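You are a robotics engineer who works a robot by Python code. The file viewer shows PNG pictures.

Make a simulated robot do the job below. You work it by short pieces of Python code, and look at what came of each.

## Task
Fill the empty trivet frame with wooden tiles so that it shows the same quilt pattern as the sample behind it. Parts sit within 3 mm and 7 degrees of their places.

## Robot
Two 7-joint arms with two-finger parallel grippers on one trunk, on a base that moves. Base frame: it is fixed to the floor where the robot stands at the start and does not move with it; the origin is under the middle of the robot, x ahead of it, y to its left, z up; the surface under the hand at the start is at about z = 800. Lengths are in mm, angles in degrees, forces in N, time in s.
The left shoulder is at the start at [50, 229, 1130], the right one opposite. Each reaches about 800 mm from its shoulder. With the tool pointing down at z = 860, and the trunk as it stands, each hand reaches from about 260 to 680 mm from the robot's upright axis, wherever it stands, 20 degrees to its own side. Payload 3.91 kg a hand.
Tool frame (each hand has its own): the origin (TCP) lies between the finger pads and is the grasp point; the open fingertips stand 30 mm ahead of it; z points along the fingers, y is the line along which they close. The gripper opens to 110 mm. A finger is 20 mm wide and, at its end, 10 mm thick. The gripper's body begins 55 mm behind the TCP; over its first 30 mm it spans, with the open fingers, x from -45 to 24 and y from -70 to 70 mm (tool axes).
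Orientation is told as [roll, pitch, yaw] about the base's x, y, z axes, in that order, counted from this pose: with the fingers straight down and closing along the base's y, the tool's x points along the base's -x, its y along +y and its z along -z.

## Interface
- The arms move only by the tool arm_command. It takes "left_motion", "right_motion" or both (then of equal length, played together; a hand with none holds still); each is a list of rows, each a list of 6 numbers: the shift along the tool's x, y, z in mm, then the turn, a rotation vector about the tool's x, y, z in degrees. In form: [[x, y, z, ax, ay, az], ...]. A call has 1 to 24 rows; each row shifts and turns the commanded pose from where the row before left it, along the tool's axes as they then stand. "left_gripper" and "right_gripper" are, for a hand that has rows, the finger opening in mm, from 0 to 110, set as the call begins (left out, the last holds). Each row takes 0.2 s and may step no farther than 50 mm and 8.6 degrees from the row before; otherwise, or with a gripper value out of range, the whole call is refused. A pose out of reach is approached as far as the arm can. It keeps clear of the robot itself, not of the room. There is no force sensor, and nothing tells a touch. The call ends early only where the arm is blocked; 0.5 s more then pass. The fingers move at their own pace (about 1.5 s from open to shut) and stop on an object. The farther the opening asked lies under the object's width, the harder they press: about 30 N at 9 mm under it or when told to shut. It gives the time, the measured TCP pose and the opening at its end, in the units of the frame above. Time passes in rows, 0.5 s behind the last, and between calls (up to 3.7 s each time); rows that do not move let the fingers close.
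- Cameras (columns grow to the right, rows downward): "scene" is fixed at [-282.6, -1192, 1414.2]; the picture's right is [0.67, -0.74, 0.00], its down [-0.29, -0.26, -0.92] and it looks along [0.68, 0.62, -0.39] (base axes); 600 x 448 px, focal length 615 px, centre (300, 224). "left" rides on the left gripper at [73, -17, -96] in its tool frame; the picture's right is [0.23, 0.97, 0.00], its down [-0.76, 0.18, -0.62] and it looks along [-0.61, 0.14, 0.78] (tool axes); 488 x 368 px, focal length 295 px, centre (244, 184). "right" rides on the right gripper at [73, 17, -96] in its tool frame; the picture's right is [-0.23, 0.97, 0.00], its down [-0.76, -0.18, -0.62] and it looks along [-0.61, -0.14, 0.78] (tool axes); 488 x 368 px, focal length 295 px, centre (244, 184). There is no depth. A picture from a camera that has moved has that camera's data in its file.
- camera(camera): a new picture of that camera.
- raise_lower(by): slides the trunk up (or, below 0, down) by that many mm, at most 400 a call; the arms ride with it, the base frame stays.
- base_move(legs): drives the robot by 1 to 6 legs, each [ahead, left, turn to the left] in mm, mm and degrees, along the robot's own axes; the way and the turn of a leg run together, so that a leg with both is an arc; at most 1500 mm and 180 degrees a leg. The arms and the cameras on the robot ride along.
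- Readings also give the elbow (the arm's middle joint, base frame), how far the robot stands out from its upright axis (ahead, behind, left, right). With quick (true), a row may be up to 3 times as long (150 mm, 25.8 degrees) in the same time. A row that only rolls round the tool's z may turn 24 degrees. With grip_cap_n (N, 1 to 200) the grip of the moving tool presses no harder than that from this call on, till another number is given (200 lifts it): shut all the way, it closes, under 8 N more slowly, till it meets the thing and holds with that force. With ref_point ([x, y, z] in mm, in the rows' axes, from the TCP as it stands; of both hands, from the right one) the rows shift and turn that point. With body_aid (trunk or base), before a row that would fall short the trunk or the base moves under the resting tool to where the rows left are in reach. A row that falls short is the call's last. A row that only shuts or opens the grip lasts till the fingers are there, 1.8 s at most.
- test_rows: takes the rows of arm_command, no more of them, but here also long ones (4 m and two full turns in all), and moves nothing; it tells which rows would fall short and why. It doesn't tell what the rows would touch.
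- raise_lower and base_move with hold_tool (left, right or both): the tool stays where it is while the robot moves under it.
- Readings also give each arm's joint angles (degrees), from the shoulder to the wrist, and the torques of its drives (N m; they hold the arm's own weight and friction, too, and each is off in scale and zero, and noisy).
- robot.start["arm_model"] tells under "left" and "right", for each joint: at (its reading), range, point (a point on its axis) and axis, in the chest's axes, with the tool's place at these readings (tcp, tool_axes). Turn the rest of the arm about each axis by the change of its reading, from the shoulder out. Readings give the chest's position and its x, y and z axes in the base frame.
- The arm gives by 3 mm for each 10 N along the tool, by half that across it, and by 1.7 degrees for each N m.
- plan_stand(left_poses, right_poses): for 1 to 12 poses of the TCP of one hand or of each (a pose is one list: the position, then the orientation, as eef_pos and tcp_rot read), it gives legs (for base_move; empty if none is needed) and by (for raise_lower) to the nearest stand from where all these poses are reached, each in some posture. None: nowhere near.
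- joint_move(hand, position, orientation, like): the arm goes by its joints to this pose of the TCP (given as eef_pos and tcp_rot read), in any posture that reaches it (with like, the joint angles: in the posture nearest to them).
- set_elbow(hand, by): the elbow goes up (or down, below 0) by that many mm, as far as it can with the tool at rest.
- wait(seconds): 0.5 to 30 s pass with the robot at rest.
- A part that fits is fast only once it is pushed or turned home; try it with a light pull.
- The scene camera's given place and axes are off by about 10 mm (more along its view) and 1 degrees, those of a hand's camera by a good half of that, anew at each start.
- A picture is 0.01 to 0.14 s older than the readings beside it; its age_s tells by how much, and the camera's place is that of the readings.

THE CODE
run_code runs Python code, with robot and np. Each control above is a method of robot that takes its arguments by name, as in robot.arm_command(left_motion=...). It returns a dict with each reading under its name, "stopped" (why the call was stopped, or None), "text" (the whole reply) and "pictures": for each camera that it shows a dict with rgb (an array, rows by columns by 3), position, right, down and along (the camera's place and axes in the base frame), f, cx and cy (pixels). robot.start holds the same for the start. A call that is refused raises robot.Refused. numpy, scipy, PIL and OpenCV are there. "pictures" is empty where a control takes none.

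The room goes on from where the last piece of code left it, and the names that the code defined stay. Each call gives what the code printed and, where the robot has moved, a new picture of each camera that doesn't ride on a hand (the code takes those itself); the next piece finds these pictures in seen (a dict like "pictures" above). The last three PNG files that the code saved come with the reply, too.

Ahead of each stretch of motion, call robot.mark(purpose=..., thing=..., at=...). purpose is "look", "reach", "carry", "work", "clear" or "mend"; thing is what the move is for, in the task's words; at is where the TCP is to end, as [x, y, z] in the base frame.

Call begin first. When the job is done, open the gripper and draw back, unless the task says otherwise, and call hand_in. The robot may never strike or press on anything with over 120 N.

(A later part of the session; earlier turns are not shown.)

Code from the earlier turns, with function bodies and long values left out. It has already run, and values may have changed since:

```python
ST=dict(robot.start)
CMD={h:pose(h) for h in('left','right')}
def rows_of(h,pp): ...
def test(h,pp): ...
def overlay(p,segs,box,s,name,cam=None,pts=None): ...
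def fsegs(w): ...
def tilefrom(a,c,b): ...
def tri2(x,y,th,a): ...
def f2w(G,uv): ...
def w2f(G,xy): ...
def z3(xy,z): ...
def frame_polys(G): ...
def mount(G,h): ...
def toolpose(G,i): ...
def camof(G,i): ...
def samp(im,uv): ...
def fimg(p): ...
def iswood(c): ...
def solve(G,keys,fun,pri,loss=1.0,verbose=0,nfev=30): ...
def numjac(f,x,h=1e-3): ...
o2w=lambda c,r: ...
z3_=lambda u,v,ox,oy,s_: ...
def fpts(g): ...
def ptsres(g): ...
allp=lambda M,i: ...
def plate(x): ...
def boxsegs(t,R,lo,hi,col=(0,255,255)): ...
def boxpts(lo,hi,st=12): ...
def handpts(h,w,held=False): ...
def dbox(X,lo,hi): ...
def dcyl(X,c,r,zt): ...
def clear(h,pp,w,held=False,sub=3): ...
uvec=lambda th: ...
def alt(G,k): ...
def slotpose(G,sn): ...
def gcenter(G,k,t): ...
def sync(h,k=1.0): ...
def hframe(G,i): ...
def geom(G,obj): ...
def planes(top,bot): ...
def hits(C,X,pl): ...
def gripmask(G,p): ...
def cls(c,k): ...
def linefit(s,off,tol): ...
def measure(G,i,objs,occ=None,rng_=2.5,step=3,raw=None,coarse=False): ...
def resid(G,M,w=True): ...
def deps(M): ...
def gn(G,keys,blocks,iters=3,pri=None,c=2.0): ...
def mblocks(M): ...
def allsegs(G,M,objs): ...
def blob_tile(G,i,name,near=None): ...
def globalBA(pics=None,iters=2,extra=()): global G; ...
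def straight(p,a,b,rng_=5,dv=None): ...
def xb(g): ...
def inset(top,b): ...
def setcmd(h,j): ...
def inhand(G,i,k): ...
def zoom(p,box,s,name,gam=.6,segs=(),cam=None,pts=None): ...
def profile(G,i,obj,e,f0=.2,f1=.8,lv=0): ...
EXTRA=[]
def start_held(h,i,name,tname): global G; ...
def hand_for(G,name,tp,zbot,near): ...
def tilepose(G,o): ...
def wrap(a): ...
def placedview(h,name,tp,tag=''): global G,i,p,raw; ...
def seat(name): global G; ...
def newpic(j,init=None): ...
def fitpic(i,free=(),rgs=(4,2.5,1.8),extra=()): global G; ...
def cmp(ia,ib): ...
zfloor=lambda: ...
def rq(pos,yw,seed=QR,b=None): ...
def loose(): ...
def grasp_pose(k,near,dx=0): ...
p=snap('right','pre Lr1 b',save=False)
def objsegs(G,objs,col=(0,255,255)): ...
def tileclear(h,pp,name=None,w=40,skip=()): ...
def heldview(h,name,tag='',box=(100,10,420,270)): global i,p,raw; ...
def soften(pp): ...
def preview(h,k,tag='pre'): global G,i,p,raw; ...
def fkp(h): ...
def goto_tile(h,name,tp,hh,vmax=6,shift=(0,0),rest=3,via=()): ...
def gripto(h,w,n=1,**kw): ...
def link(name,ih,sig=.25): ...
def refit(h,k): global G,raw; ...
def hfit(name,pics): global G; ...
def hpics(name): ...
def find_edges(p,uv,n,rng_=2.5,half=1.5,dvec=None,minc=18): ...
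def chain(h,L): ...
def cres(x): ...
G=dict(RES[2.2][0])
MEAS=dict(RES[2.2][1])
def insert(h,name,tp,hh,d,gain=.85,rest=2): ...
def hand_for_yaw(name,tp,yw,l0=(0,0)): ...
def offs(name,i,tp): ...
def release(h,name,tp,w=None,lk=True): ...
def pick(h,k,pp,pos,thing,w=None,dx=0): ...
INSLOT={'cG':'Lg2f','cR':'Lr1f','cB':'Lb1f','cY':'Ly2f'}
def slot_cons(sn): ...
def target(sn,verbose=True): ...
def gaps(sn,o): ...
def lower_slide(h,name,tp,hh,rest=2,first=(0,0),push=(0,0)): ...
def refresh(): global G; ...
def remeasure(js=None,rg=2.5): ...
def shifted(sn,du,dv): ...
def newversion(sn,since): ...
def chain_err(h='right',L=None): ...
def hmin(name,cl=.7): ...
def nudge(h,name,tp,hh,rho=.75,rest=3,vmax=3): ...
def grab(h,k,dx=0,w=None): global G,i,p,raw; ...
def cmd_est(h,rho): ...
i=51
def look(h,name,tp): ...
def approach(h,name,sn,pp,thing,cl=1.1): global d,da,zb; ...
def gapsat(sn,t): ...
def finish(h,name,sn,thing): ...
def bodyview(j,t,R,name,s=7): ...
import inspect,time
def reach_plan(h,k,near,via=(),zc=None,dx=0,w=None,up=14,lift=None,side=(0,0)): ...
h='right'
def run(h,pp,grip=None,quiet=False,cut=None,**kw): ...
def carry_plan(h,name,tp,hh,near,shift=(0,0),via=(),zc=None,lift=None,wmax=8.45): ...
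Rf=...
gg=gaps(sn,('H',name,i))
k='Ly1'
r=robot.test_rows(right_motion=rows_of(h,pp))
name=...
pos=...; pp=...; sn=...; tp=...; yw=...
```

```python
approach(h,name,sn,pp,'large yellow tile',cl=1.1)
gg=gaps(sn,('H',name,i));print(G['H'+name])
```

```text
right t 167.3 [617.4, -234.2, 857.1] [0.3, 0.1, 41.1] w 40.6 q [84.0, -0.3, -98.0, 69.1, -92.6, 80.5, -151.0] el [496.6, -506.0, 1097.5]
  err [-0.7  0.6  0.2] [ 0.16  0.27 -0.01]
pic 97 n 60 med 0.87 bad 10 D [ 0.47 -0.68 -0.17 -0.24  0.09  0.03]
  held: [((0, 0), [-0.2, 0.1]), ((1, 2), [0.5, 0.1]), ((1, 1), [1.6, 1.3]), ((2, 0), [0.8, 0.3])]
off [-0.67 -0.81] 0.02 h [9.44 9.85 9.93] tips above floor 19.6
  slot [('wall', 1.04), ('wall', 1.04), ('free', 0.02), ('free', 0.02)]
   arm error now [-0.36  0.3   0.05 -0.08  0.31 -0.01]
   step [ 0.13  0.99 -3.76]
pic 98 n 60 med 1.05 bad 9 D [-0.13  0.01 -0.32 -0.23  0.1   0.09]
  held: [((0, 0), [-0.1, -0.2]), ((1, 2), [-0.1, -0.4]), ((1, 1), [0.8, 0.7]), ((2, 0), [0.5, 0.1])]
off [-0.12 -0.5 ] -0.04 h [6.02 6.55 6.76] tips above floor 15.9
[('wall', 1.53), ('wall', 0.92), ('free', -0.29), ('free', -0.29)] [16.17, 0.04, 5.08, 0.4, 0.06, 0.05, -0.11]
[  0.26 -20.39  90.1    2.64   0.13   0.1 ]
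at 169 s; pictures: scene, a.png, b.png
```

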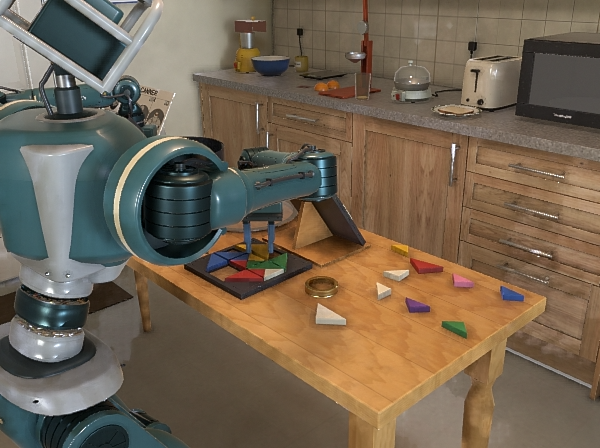

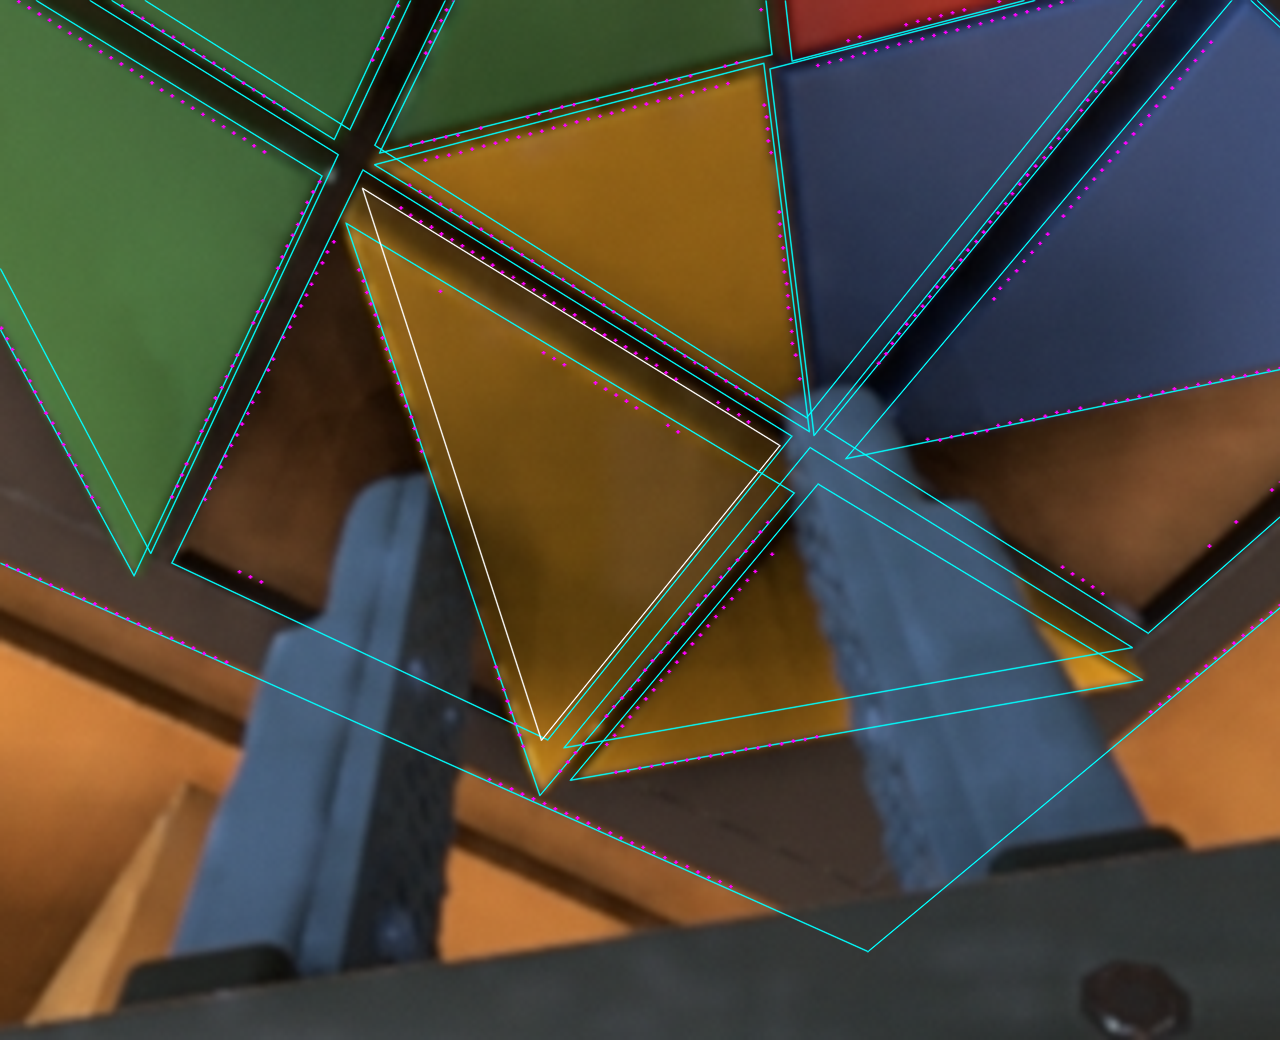

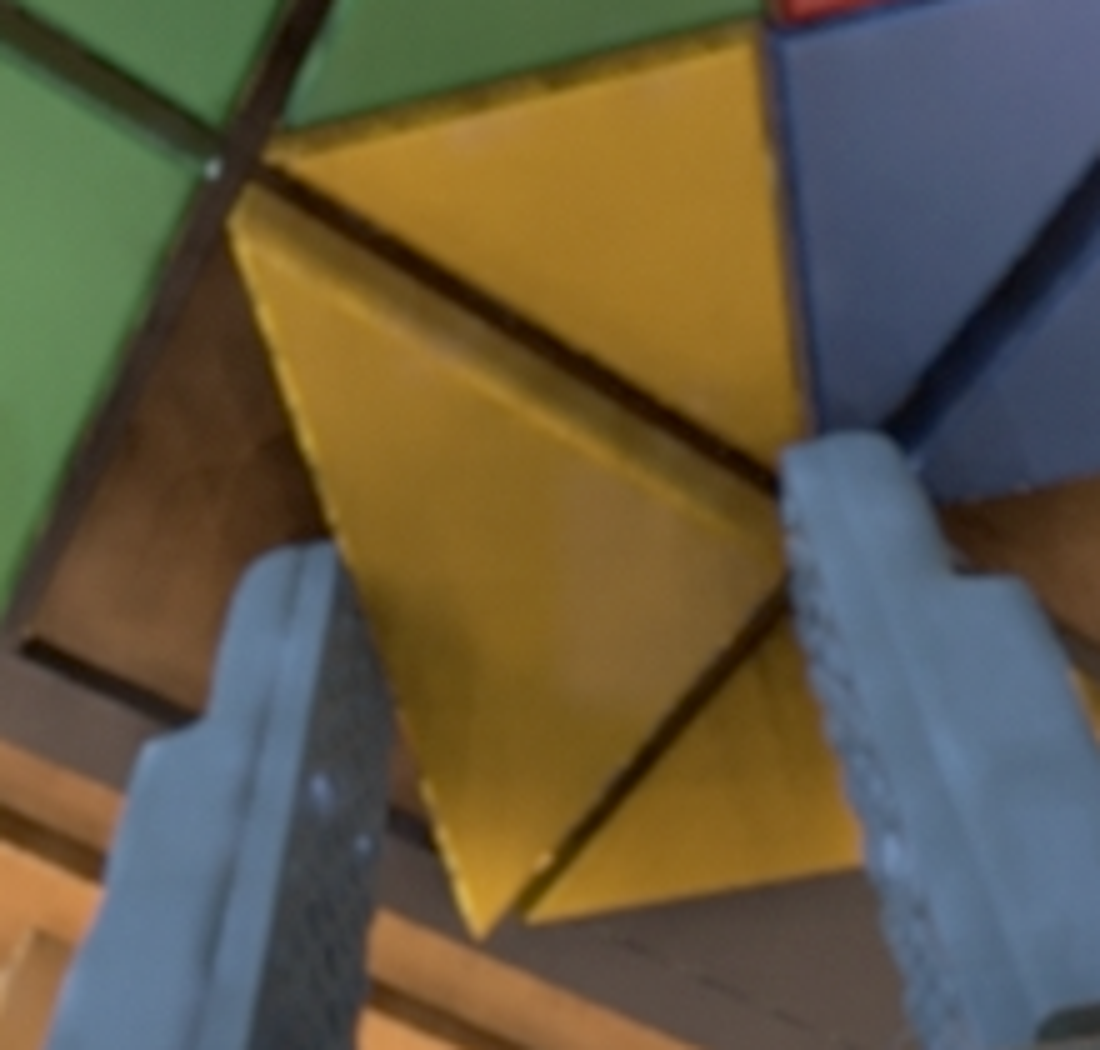

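```python
finish(h,name,sn,'large yellow tile');zoom(p,(140,20,360,230),5,'b.png',.75)
k='sg2';pp,pos,yw=reach_plan(h,k,-98,lift=CMD[h][0]*[1,1,0]+[-6,0,876],via=[([595,-400,876],-5)]);print([clear(h,[v],47)['sample'] for v in pp])
```

```text
right t 169.2 [618.9, -234.4, 853.7] [0.2, 0.2, 40.9] w 46.6 q [83.6, -0.5, -98.1, 68.6, -92.9, 80.1, -151.2] el [501.3, -504.1, 1096.2]
pic 99 n 54 med 1.15 bad 8 D [-0.23  0.04 -0.34 -0.23  0.09  0.08]
hand moved [-0.   -0.07  0.08] free fit [-0.76 -0.45  0.25  1.69  1.73 -0.26] sd [0.43 0.43 0.39 0.62 2.6  0.93] h [2.37 2.23 0.46]
pic 99 n 54 med 1.14 bad 10 D [-0.24  0.05 -0.36 -0.23  0.09  0.1 ]
pic 99 n 54 med 1.19 bad 8 D [-0.22  0.04 -0.35 -0.23  0.1   0.08]
  seated fit [ 0.47 -0.46] -0.07 [((0, 0), [0.2, 0.0]), ((1, 2), [0.6, 0.5]), ((2, 0), [0.0, 0.2])]
eY [('wall', 1.43), ('wall', 1.48), ('free', -0.68), ('free', -0.68)]
   arm error now [ 0.22 -0.07  0.31 -0.22  0.43 -0.13]
rows 20 yaw 41 -> -98 {'sample': 32, 'wedge': 44, 'rings': 27, 'lid': 134, 'pot': 318} tile gaps [ 4. 14. 25. 26. 27. 27. 27. 27. 27. 27. 27. 27. 27. 26. 26. 26. 27. 27. 27. 27. 27. 32. 33. 33. 32. 32. 32. 32. 32. 32. 31. 31. 31. 31. 31. 29. 27. 22. 17.
 14. 12.]
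  at grasp {'sample': 270, 'wedge': 369, 'rings': 201, 'lid': 521, 'pot': 765} 44.6
   every row is in reach
[34, 37, 41, 47, 62, 67, 58, 54, 75, 102, 121, 144, 157, 165, 182, 205, 234, 267, 268, 269]
at 169 s; pictures: scene, a.png, b.png
```

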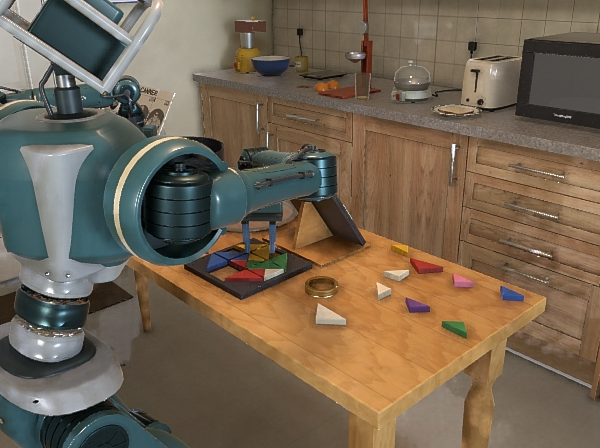

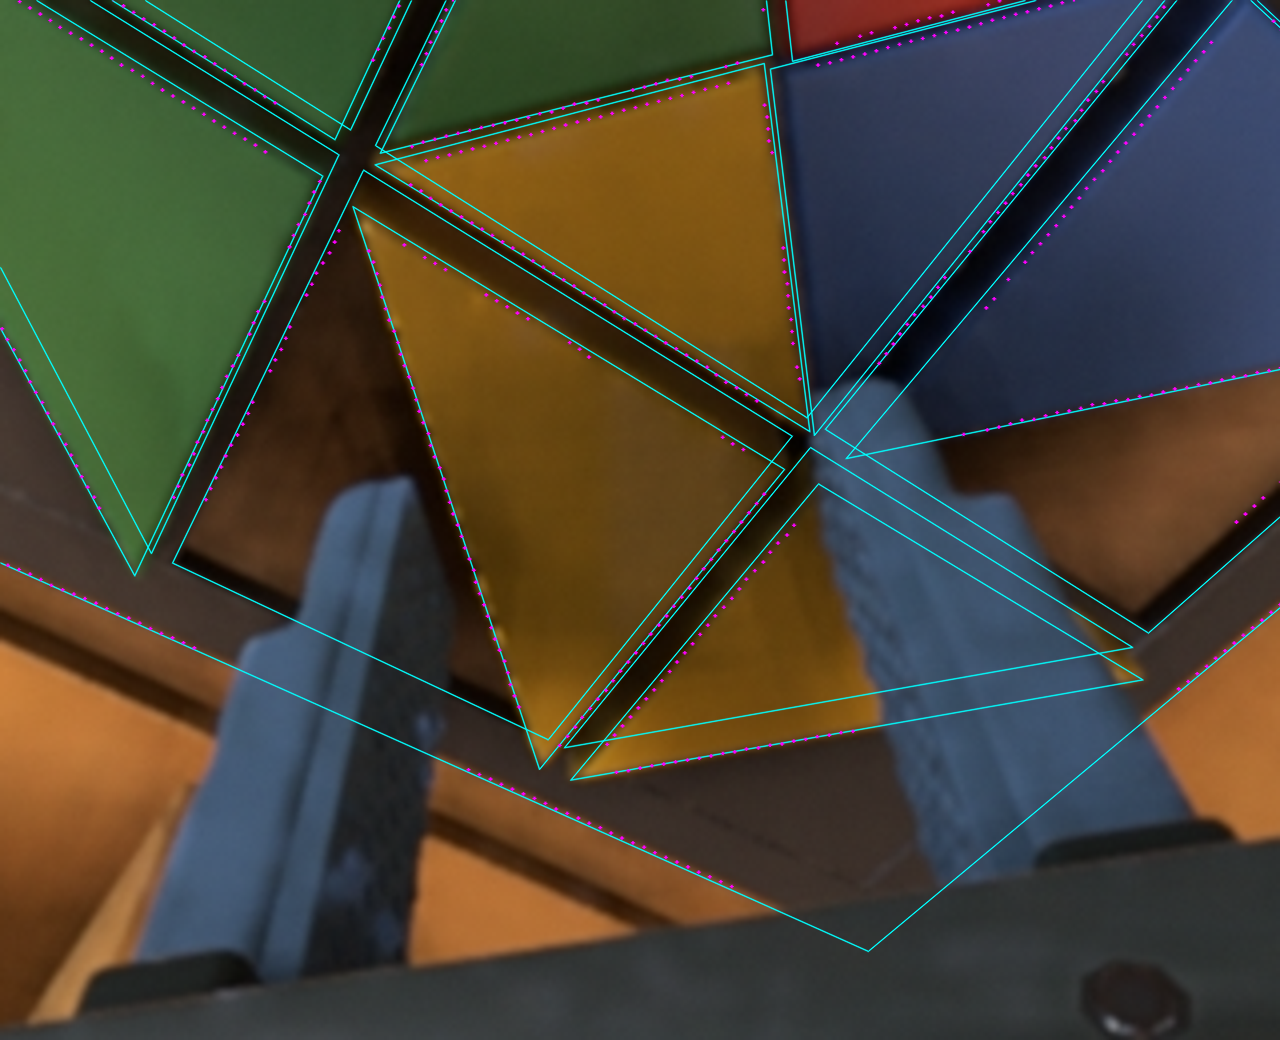

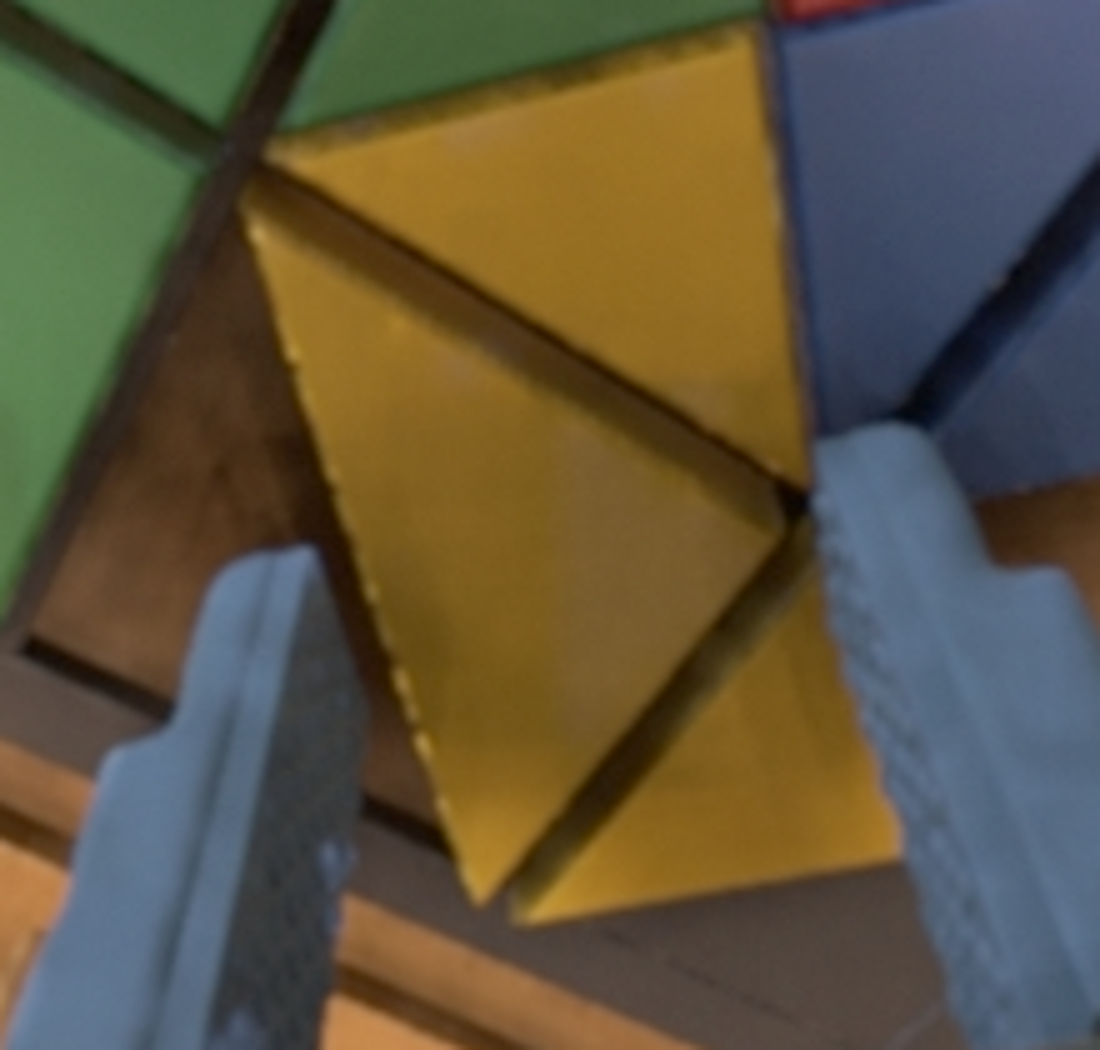

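```python
for s_ in('mG','mB','mR'): newversion(s_,64)
newversion('sR',85)
js=[j for j in MEAS if j>=64];remeasure(js,rg=3.0);refresh();remeasure(js);
t0=time.time();globalBA(extra=EXTRA);print(time.time()-t0)
for s_,k_ in INSLOT.items(): print(s_,gaps(s_,('T',k_,1)),np.round([*(G['T'+k_][:2]-slotpose(G,s_)[:2]),wrap(G['T'+k_][2]-slotpose(G,s_)[2])],2))
print({k_:G[k_] for k_ in G if k_[0] not in 'DH' and (k_[0]!='T' or k_=='TD')})
for j in js: r=resid(G,MEAS[j]);print(j,len(r),np.median(np.abs(r)).round(2),end='; ')
```

```text
n 3970 med|r| 0.44 >3: 0.03
Mleft [ 1.26 -3.97  5.26  0.29 -0.07  0.26] +- [0.24 0.2  0.35 0.04 0.05 0.05]
Mright [-0.75 -6.97  0.44 -0.2  -0.19 -0.3 ] +- [0.12 0.08 0.34 0.02 0.02 0.03]
F [ 569.13 -244.83   -3.91] +- [0.09 0.1  0.03]
FD [ 63.06   2.89 105.09  92.88 125.97  12.3    7.04] +- [0.04 0.02 0.06 0.06 0.12 0.12 0.1 ]
TD [40.81 28.38 12.24] +- [0.04 0.04 0.07]
z0 [799.35] +- [0.35]
15.963168621063232
cG [('wall', 0.49), ('wall', 0.42), ('wall', 0.92)] [-0.22  0.18 -0.13]
cR [('wall', 0.46), ('wall', 0.98), ('wall', 0.58)] [ 0.19 -0.32 -0.1 ]
cB [('wall', 0.2), ('wall', 0.7), ('wall', 0.5)] [-0.21 -0.29  0.42]
cY [('wall', 1.0), ('wall', 0.53), ('wall', 0.42)] [ 0.36 -0.13  0.16]
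mR [('mG', 1.58), ('mB', 0.75), ('wall', 0.1)] [-0.31  0.51  0.53]
mG [('mY', 0.97), ('mR', 1.73), ('wall', 0.68)] [-0.31  0.04 -0.1 ]
mB [('mR', 0.85), ('mY', 1.35), ('wall', 1.15)] [-0.   -0.57  0.24]
mY [('mB', 1.3), ('mG', 0.87), ('wall', 0.64)] [-0.17 -0.73  0.38]
eG [('wall', 0.53), ('wall', 0.48), ('sR', 0.98), ('wR', 0.81)] [-0.05  0.   -0.47]
sR [('wR', 0.35), ('eG', 1.08), ('wall', 0.22)] [-0.32  0.48 -0.28]
wR [('eG', 0.97), ('sR', 0.41), ('wall', 1.9)] [-0.82  1.31 -0.12]
eB [('wall', 1.4), ('wall', 0.76), ('free', -0.12), ('free', -0.12)] [0.81 0.1  0.23]
eY [('wall', 1.57), ('wall', 1.79), ('free', -0.68), ('free', -0.68)] [ 1.02 -0.94 -0.03]
{'F': array([ 569.13, -244.83,   -3.91]), 'FD': array([ 63.06,   2.89, 105.09,  92.88, 125.97,  12.3 ,   7.04]), 'TD': array([40.81, 28.38, 12.24]), 'z0': array([799.35]), 'Mleft': array([ 1.26, -3.97,  5.26,  0.29, -0.07,  0.26]), 'Mright': array([-0.75, -6.97,  0.44, -0.2 , -0.19, -0.3 ]), 'Ms': array([-4.88, -2.22, 11.39,  1.04, -0.04, -0.15]), 'BV': array([0.74]), 'BS': array([-0.14,  0.98]), 'ZF': array([7.82])}
64 56 0.41; 65 60 0.35; 66 28 0.33; 68 26 0.33; 69 50 0.71; 70 52 0.69; 71 48 0.59; 72 26 0.54; 74 26 0.75; 75 52 0.63; 76 48 0.45; 77 52 0.44; 78 52 0.57; 79 14 0.34; 81 16 0.93; 82 58 0.56; 83 58 0.48; 84 58 0.52; 85 56 0.53; 86 56 0.49; 87 12 0.46; 89 10 0.8; 90 48 0.55; 91 44 0.44; 92 42 0.48; 93 48 0.36; 94 6 0.19; 96 6 0.49; 97 60 0.7; 98 58 0.58; 99 54 0.7;
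at 169 s; pictures: none, as the robot has not moved
```

```python
print([round(toolpose(G,j)[0][2]-30-zfloor(),1) for j in (64,70,76,77,85,91,98)],'was 15.8 15.3 15.2 15.3 15.0 15.4 15.9')
print({k_:np.round(G[k_],2).tolist() for k_ in G if k_[0]=='H'})
cmd_est(h,.2)
k='sg2';pp,pos,yw=reach_plan(h,k,-98,lift=CMD[h][0]*[1,1,0]+[-6,0,876],via=[([600,-400,876],-5)])
```

```text
[np.float64(16.0), np.float64(15.4), np.float64(15.4), np.float64(15.5), np.float64(15.3), np.float64(15.6), np.float64(16.2)] was 15.8 15.3 15.2 15.3 15.0 15.4 15.9
{'HLg2h': [-0.53, -20.5, 89.55, 4.78, 0.17, 0.12], 'HLr1h': [-1.38, -20.57, 90.38, 5.24, 0.01, -0.28], 'HLb1h': [-0.07, -20.43, 89.93, 2.39, 0.01, 0.14], 'HLy2h': [0.04, 20.42, -90.36, 3.2, -0.09, -0.3], 'Hsr1h': [0.08, -14.31, 89.94, 3.37, 0.64, 0.37], 'Hsg1h': [0.27, -14.36, 90.21, 4.2, 0.3, 0.08], 'Hsb1h': [0.09, -14.28, 90.12, 2.56, 0.34, -0.23], 'Hsy1h': [4.12, 14.18, -90.03, 2.44, -0.1, 0.03], 'HLg1h': [0.12, -20.63, 90.0, 2.91, 0.12, -0.05], 'Hsr2h': [0.41, -14.32, 89.87, 2.92, 0.06, -0.06], 'Hsw1h': [-0.65, 14.39, -90.23, 3.94, -0.13, -0.21], 'HLb2h': [1.52, 20.53, -90.01, 2.86, -0.2, 0.06], 'HLy1h': [0.26, -20.45, 90.09, 2.61, 0.08, 0.08]}
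   arm error now [ 0.17  0.04  0.37 -0.16  0.39 -0.12]
rows 20 yaw 41 -> -98 {'sample': 32, 'wedge': 44, 'rings': 27, 'lid': 134, 'pot': 318} tile gaps [ 4. 14. 25. 26. 27. 27. 27. 27. 27. 27. 27. 27. 27. 26. 26. 26. 27. 27. 27. 27. 27. 33. 33. 33. 33. 32. 32. 32. 32. 32. 31. 31. 31. 31. 31. 29. 27. 22. 17.
 14. 12.]
  at grasp {'sample': 270, 'wedge': 369, 'rings': 201, 'lid': 522, 'pot': 765} 44.8
   every row is in reach
at 169 s; pictures: scene
```

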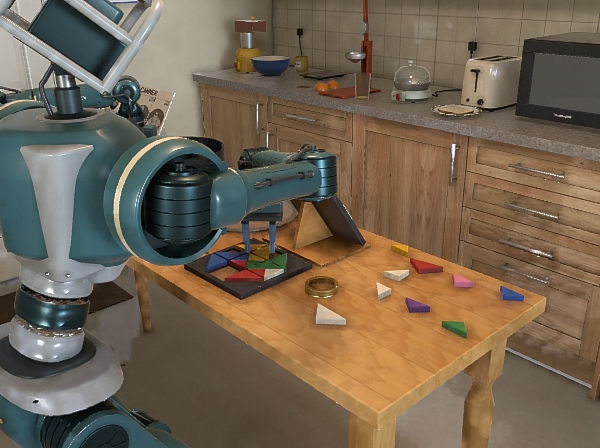

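```python
name=pick(h,k,pp,pos,'small green tile')
if name:
    sn='sG';tp=shifted(sn,.1,.4);print(gapsat(sn,tp))
    pp,pos,yw=carry_plan(h,name,tp,9.5,-4,shift=Rf@[5,-.4],via=[([605,-400,880],-22)]);test(h,pp);print(np.round(pp))
```

```text
right t 173.7 [649.2, -737.5, 853.5] [0.0, 0.0, -97.9] w 46.6 q [83.3, 60.4, -96.8, 73.9, -89.8, 77.0, -68.3] el [360.6, -789.3, 1111.9]
  err [1.5 0.5 0.2] [0.  0.  0.3]
pic 100 n 8 med 0.24 bad 0 D [-0.33  0.49  0.52  0.    0.   -0.01]
  in hand [  1.05 -15.2   89.75 -12.42] [((0, 0), [-0.0, -0.1]), ((1, 2), [-0.1, 0.1]), ((1, 1), [-0.3, -0.3]), ((2, 0), [-0.0, -0.2])]
   arm error now [ 0.78  0.9   0.86 -0.01  0.09  0.24]
pic 101 n 8 med 0.13 bad 0 D [-0.76  0.45  0.55  0.01  0.    0.02]
  before closing [  1.05 -14.96  89.62   2.04]
right t 175.8 [649.4, -737.4, 839.0] [0.0, 0.0, -97.8] w 28.0 q [81.6, 59.8, -97.0, 73.1, -90.0, 75.3, -68.5] el [363.2, -787.5, 1105.4]
pic 102 n 8 med 0.28 bad 0 D [-0.   -0.    0.31  0.   -0.    0.  ]
   arm error now [ 1.57  0.81  0.34 -0.    0.03  0.41]
H [  1.03 -14.31  89.95   2.26  -0.07  -0.06] sd [0.35 0.1  0.13 0.51 0.37 0.29] [((0, 0), [0.0, -0.1]), ((1, 2), [-0.1, 0.1]), ((1, 1), [-0.6, 0.0]), ((2, 0), [-0.2, 0.1])]
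[('free', 0.35263517398885824), ('eY', -0.1623202472558205), ('wall', 1.1061885645821121)]
rows 16 yaw -98 -> -4 {'sample': 35, 'wedge': 57, 'rings': 32, 'lid': 130, 'pot': 340} tile gaps [48. 47. 47. 37. 38. 31. 28. 28. 28. 28. 28. 28. 28. 28. 28. 28. 24. 22. 22. 22. 22. 21. 21. 21. 21. 21. 21. 17. 13.  8.  4.  4.  4.]
  sample [268, 237, 201, 171, 149, 138, 114, 90, 62, 36, 40, 40, 41, 37, 39, 40]
16 rows: every row is in reach
[[ 648. -737.  863.  -96.    0.   -0.]
 [ 645. -710.  880.  -89.    0.    0.]
 [ 640. -673.  880.  -81.    0.    0.]
 [ 635. -636.  880.  -73.    0.    0.]
 [ 631. -600.  880.  -65.    0.    0.]
 [ 626. -563.  880.  -58.    0.    0.]
 [ 621. -527.  880.  -50.    0.    0.]
 [ 617. -490.  880.  -42.    0.    0.]
 [ 612. -454.  880.  -34.    0.    0.]
 [ 607. -417.  880.  -26.    0.    0.]
 [ 610. -378.  880.  -19.    0.    0.]
 [ 618. -340.  880.  -14.    0.    0.]
 [ 627. -301.  880.   -9.    0.    0.]
 [ 635. -265.  872.   -4.    0.    0.]
 [ 635. -265.  862.   -4.    0.    0.]
 [ 635. -264.  857.   -4.    0.    0.]]
at 176 s; pictures: scene, a.png
```

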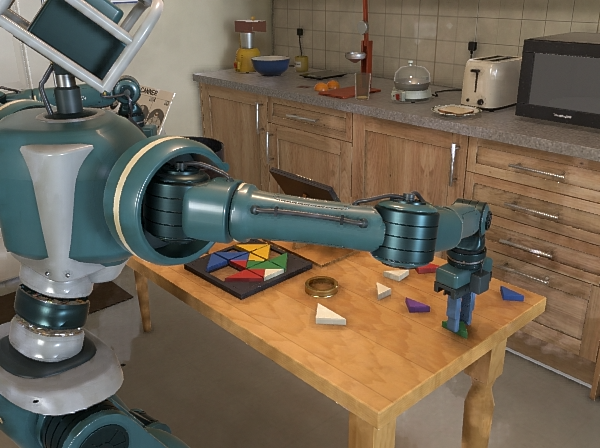

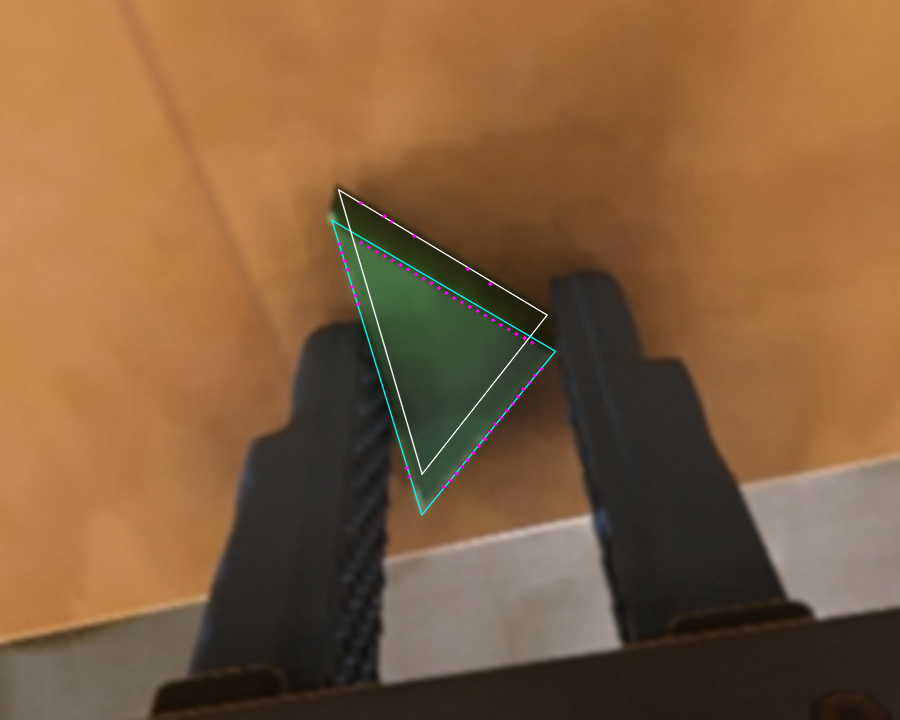

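```python
tp=shifted(sn,-.1,.35)
approach(h,name,sn,pp,'small green tile',cl=.9)
print(G['H'+name])
```

```text
right t 179.5 [634.9, -263.0, 856.7] [0.1, -0.2, -4.1] w 28.0 q [84.2, 3.7, -97.4, 69.9, -92.9, 80.6, -109.0] el [500.6, -530.4, 1094.0]
  err [-0.2  1.4  0. ] [ 0.09 -0.21 -0.24]
pic 103 n 52 med 0.72 bad 3 D [ 0.4  -0.75  0.5   0.02  0.14 -0.02]
  held: [((0, 0), [-0.5, 0.1]), ((1, 2), [1.1, 1.1]), ((1, 1), [1.5, 1.7]), ((2, 0), [0.6, 0.5])]
off [4.76 0.16] -0.23 h [10.88 10.93 10.84] tips above floor 20.0
  slot [('free', 0.53), ('eY', -0.16), ('wall', 1.06)]
   arm error now [-0.15  0.82  0.56  0.08 -0.07 -0.17]
   step [-4.84  0.47 -3.96]
pic 104 n 56 med 0.8 bad 8 D [ 0.03 -0.94  0.14 -0.12  0.19  0.01]
  held: [((0, 0), [-0.3, 0.1]), ((1, 2), [-0.9, -0.8]), ((2, 0), [0.3, 0.2])]
off [0.4  0.29] 0.21 h [7.37 7.49 7.45] tips above floor 16.6
[('free', -0.07), ('eY', -0.16), ('wall', 1.27)] [15.72, -0.45, 5.1, 0.57, 0.06, 0.05, -0.1]
[  0.41 -14.32  89.99   3.12   0.09   0.09]
at 181 s; pictures: scene, a.png, b.png
```

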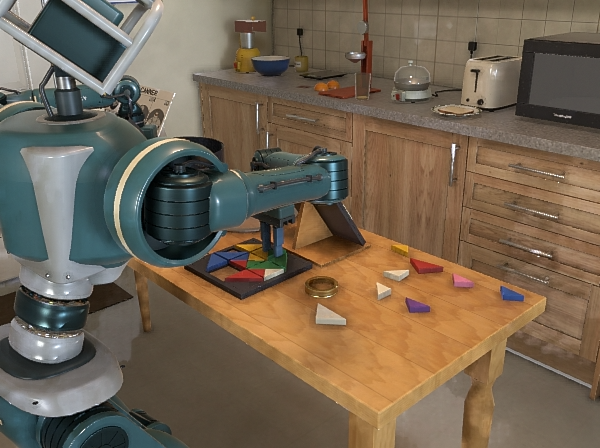

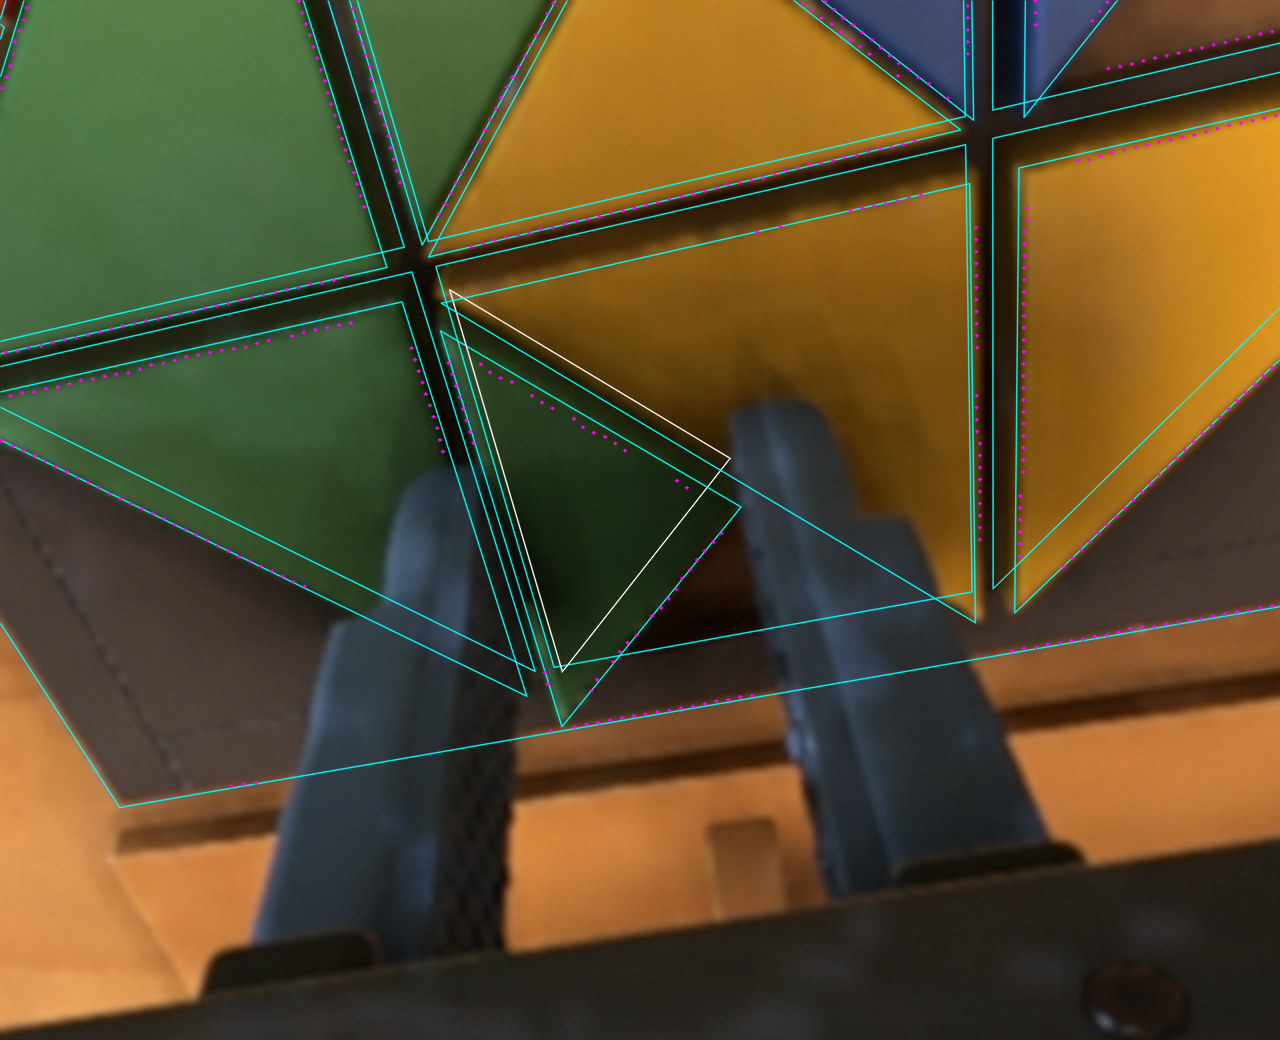

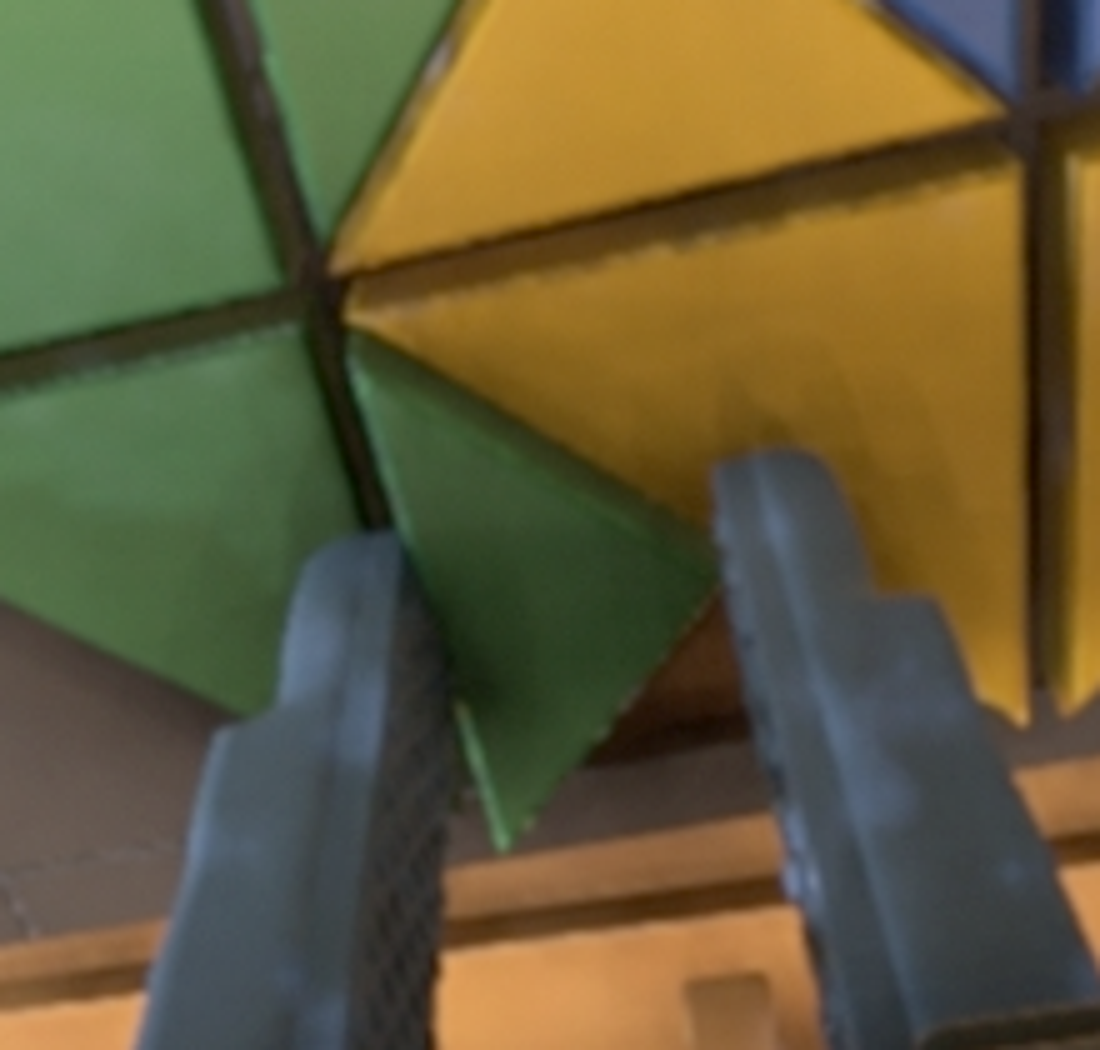

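```python
newversion('eY',104)
finish(h,name,sn,'small green tile');zoom(p,(140,20,360,230),5,'b.png',.75)
print('eY',gaps('eY',('T',INSLOT['eY'],1)));print(target('wF'))
k='sw3';pp,pos,yw=reach_plan(h,k,-43,lift=CMD[h][0]*[1,1,0]+[-4,0,876],via=[([620,-410,876],-18),([670,-490,876],-32)]);print([clear(h,[v],40)['sample'] for v in pp])
```

```text
right t 181.6 [630.8, -262.7, 853.6] [0.2, -0.2, -3.7] w 33.9 q [83.9, 4.1, -97.7, 71.0, -93.3, 80.2, -108.6] el [497.7, -528.2, 1098.1]
pic 105 n 58 med 0.72 bad 10 D [ 0.11 -0.86  0.12 -0.13  0.19  0.  ]
hand moved [-0.02 -0.02 -0.03] free fit [-0.5  -0.04 -1.53  0.79  3.31  0.32] sd [0.61 0.41 0.38 0.76 2.29 1.52] h [-0.05  1.87  0.56]
pic 105 n 56 med 0.69 bad 11 D [ 0.1  -0.84  0.14 -0.12  0.19  0.02]
pic 105 n 58 med 0.66 bad 11 D [ 0.11 -0.84  0.12 -0.13  0.19  0.01]
  seated fit [ 0.42 -0.5 ] -1.18 [((0, 0), [-0.2, 0.9]), ((1, 2), [0.1, 0.1]), ((2, 0), [0.1, 0.0])]
sG [('free', 0.1), ('eY', 1.01), ('wall', 0.06)]
   arm error now [ 0.25  0.51  0.98  0.07 -0.03  0.16]
eY [('wall', 0.96), ('wall', 0.88), ('sG', 1.18), ('free', 0.37)]
wF shift [-0.2   0.09] play 0.91 [('eY', np.float64(1.11)), ('sG', np.float64(1.01)), ('wall', np.float64(0.71))]
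[ 661.16 -251.04  176.09]
rows 11 yaw -4 -> -43 {'sample': 18, 'wedge': 60, 'rings': 28, 'lid': 129, 'pot': 340} tile gaps [ 4. 14. 25. 26. 27. 27. 27. 27. 27. 28. 28. 28. 32. 34. 34. 33. 32. 30. 27. 22. 17. 14. 12.]
  at grasp {'sample': 66, 'wedge': 165, 'rings': 115, 'lid': 324, 'pot': 561} 39.5
   every row is in reach
[45, 43, 36, 30, 22, 47, 62, 73, 65, 65, 65]
at 182 s; pictures: scene, a.png, b.png
```

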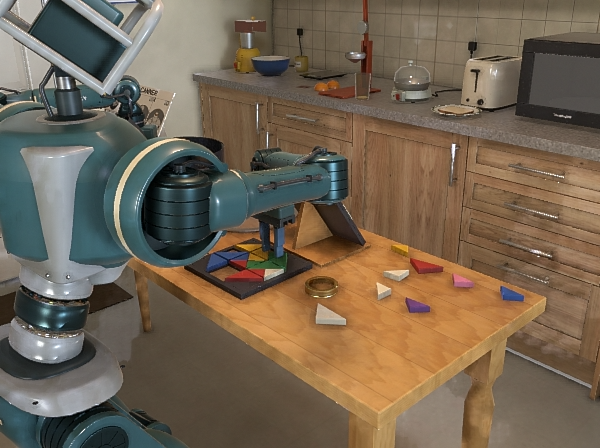

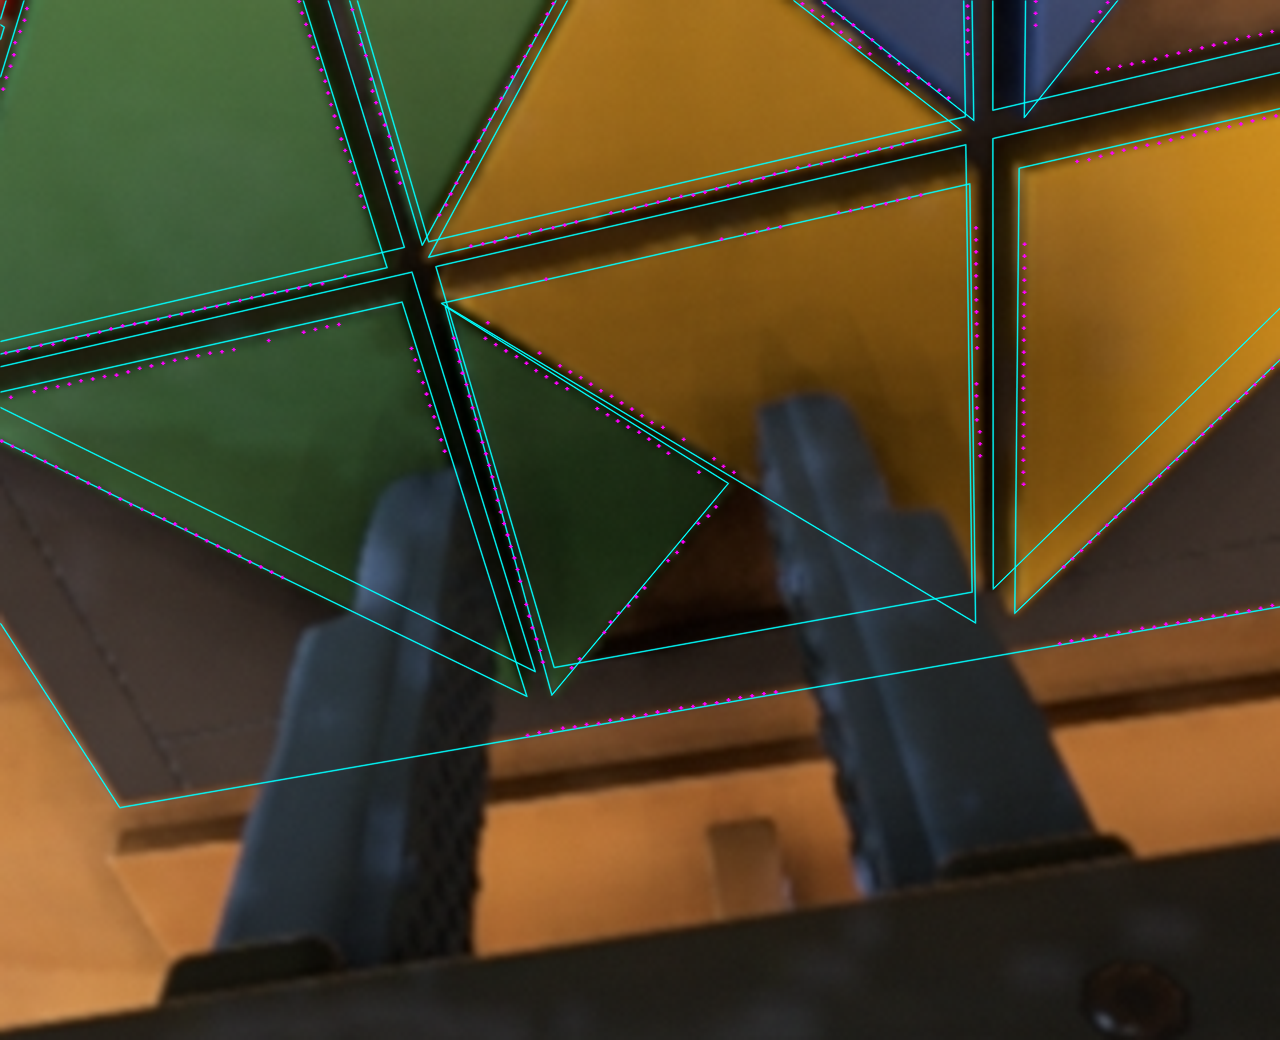

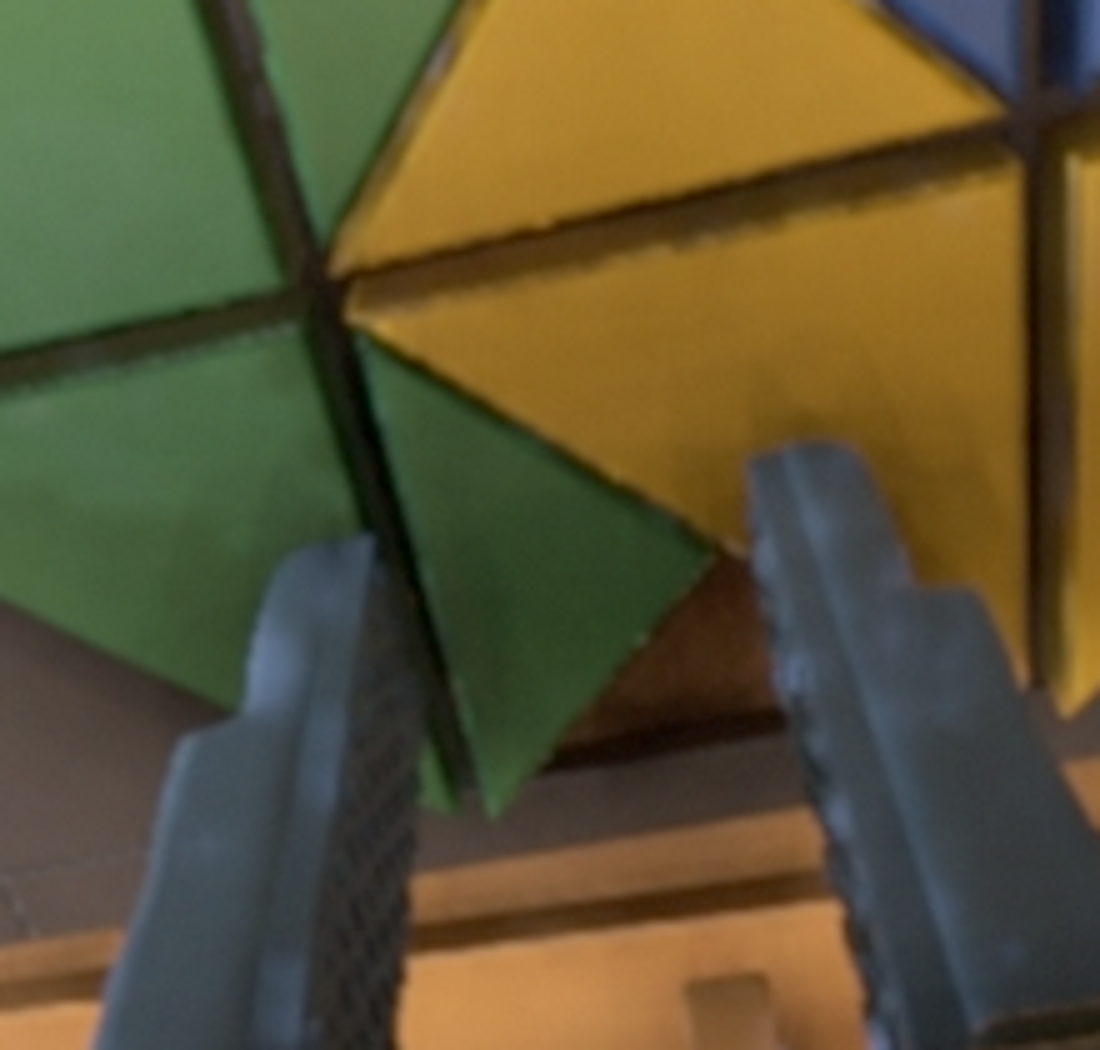

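```python
k='sw3';pp,pos,yw=reach_plan(h,k,-43,lift=CMD[h][0]*[1,1,0]+[-4,0,876],via=[([608,-415,876],-18),([670,-495,876],-32)]);print([clear(h,[v],40)['sample'] for v in pp])
name=None
if clear(h,pp,40)['sample']>=25: name=pick(h,k,pp,pos,'small white tile')
```

```text
rows 11 yaw -4 -> -43 {'sample': 29, 'wedge': 60, 'rings': 28, 'lid': 129, 'pot': 340} tile gaps [ 4. 14. 25. 26. 27. 27. 27. 27. 27. 27. 28. 28. 30. 34. 34. 33. 32. 30. 27. 22. 17. 14. 12.]
  at grasp {'sample': 66, 'wedge': 165, 'rings': 115, 'lid': 324, 'pot': 561} 39.5
   every row is in reach
[46, 46, 43, 40, 31, 51, 65, 76, 65, 65, 65]
right t 184.1 [750.5, -531.8, 852.7] [-0.1, 0.2, -42.8] w 39.4 q [83.7, 25.7, -96.1, 51.4, -88.9, 79.7, -111.1] el [476.2, -642.4, 1098.0]
  err [-0.1  0.3 -0.6] [0.06 0.21 0.3 ]
pic 106 n 40 med 0.6 bad 1 D [ 0.25 -0.89  0.32 -0.1   0.06 -0.01]
  in hand [ -0.61  14.64 -90.38 -11.44] [((0, 2), [2.2, 1.9]), ((0, 1), [0.1, 0.1]), ((1, 0), [0.0, 0.1]), ((2, 0), [0.9, 0.5])]
CHECK
at 184 s; pictures: scene, a.png
```

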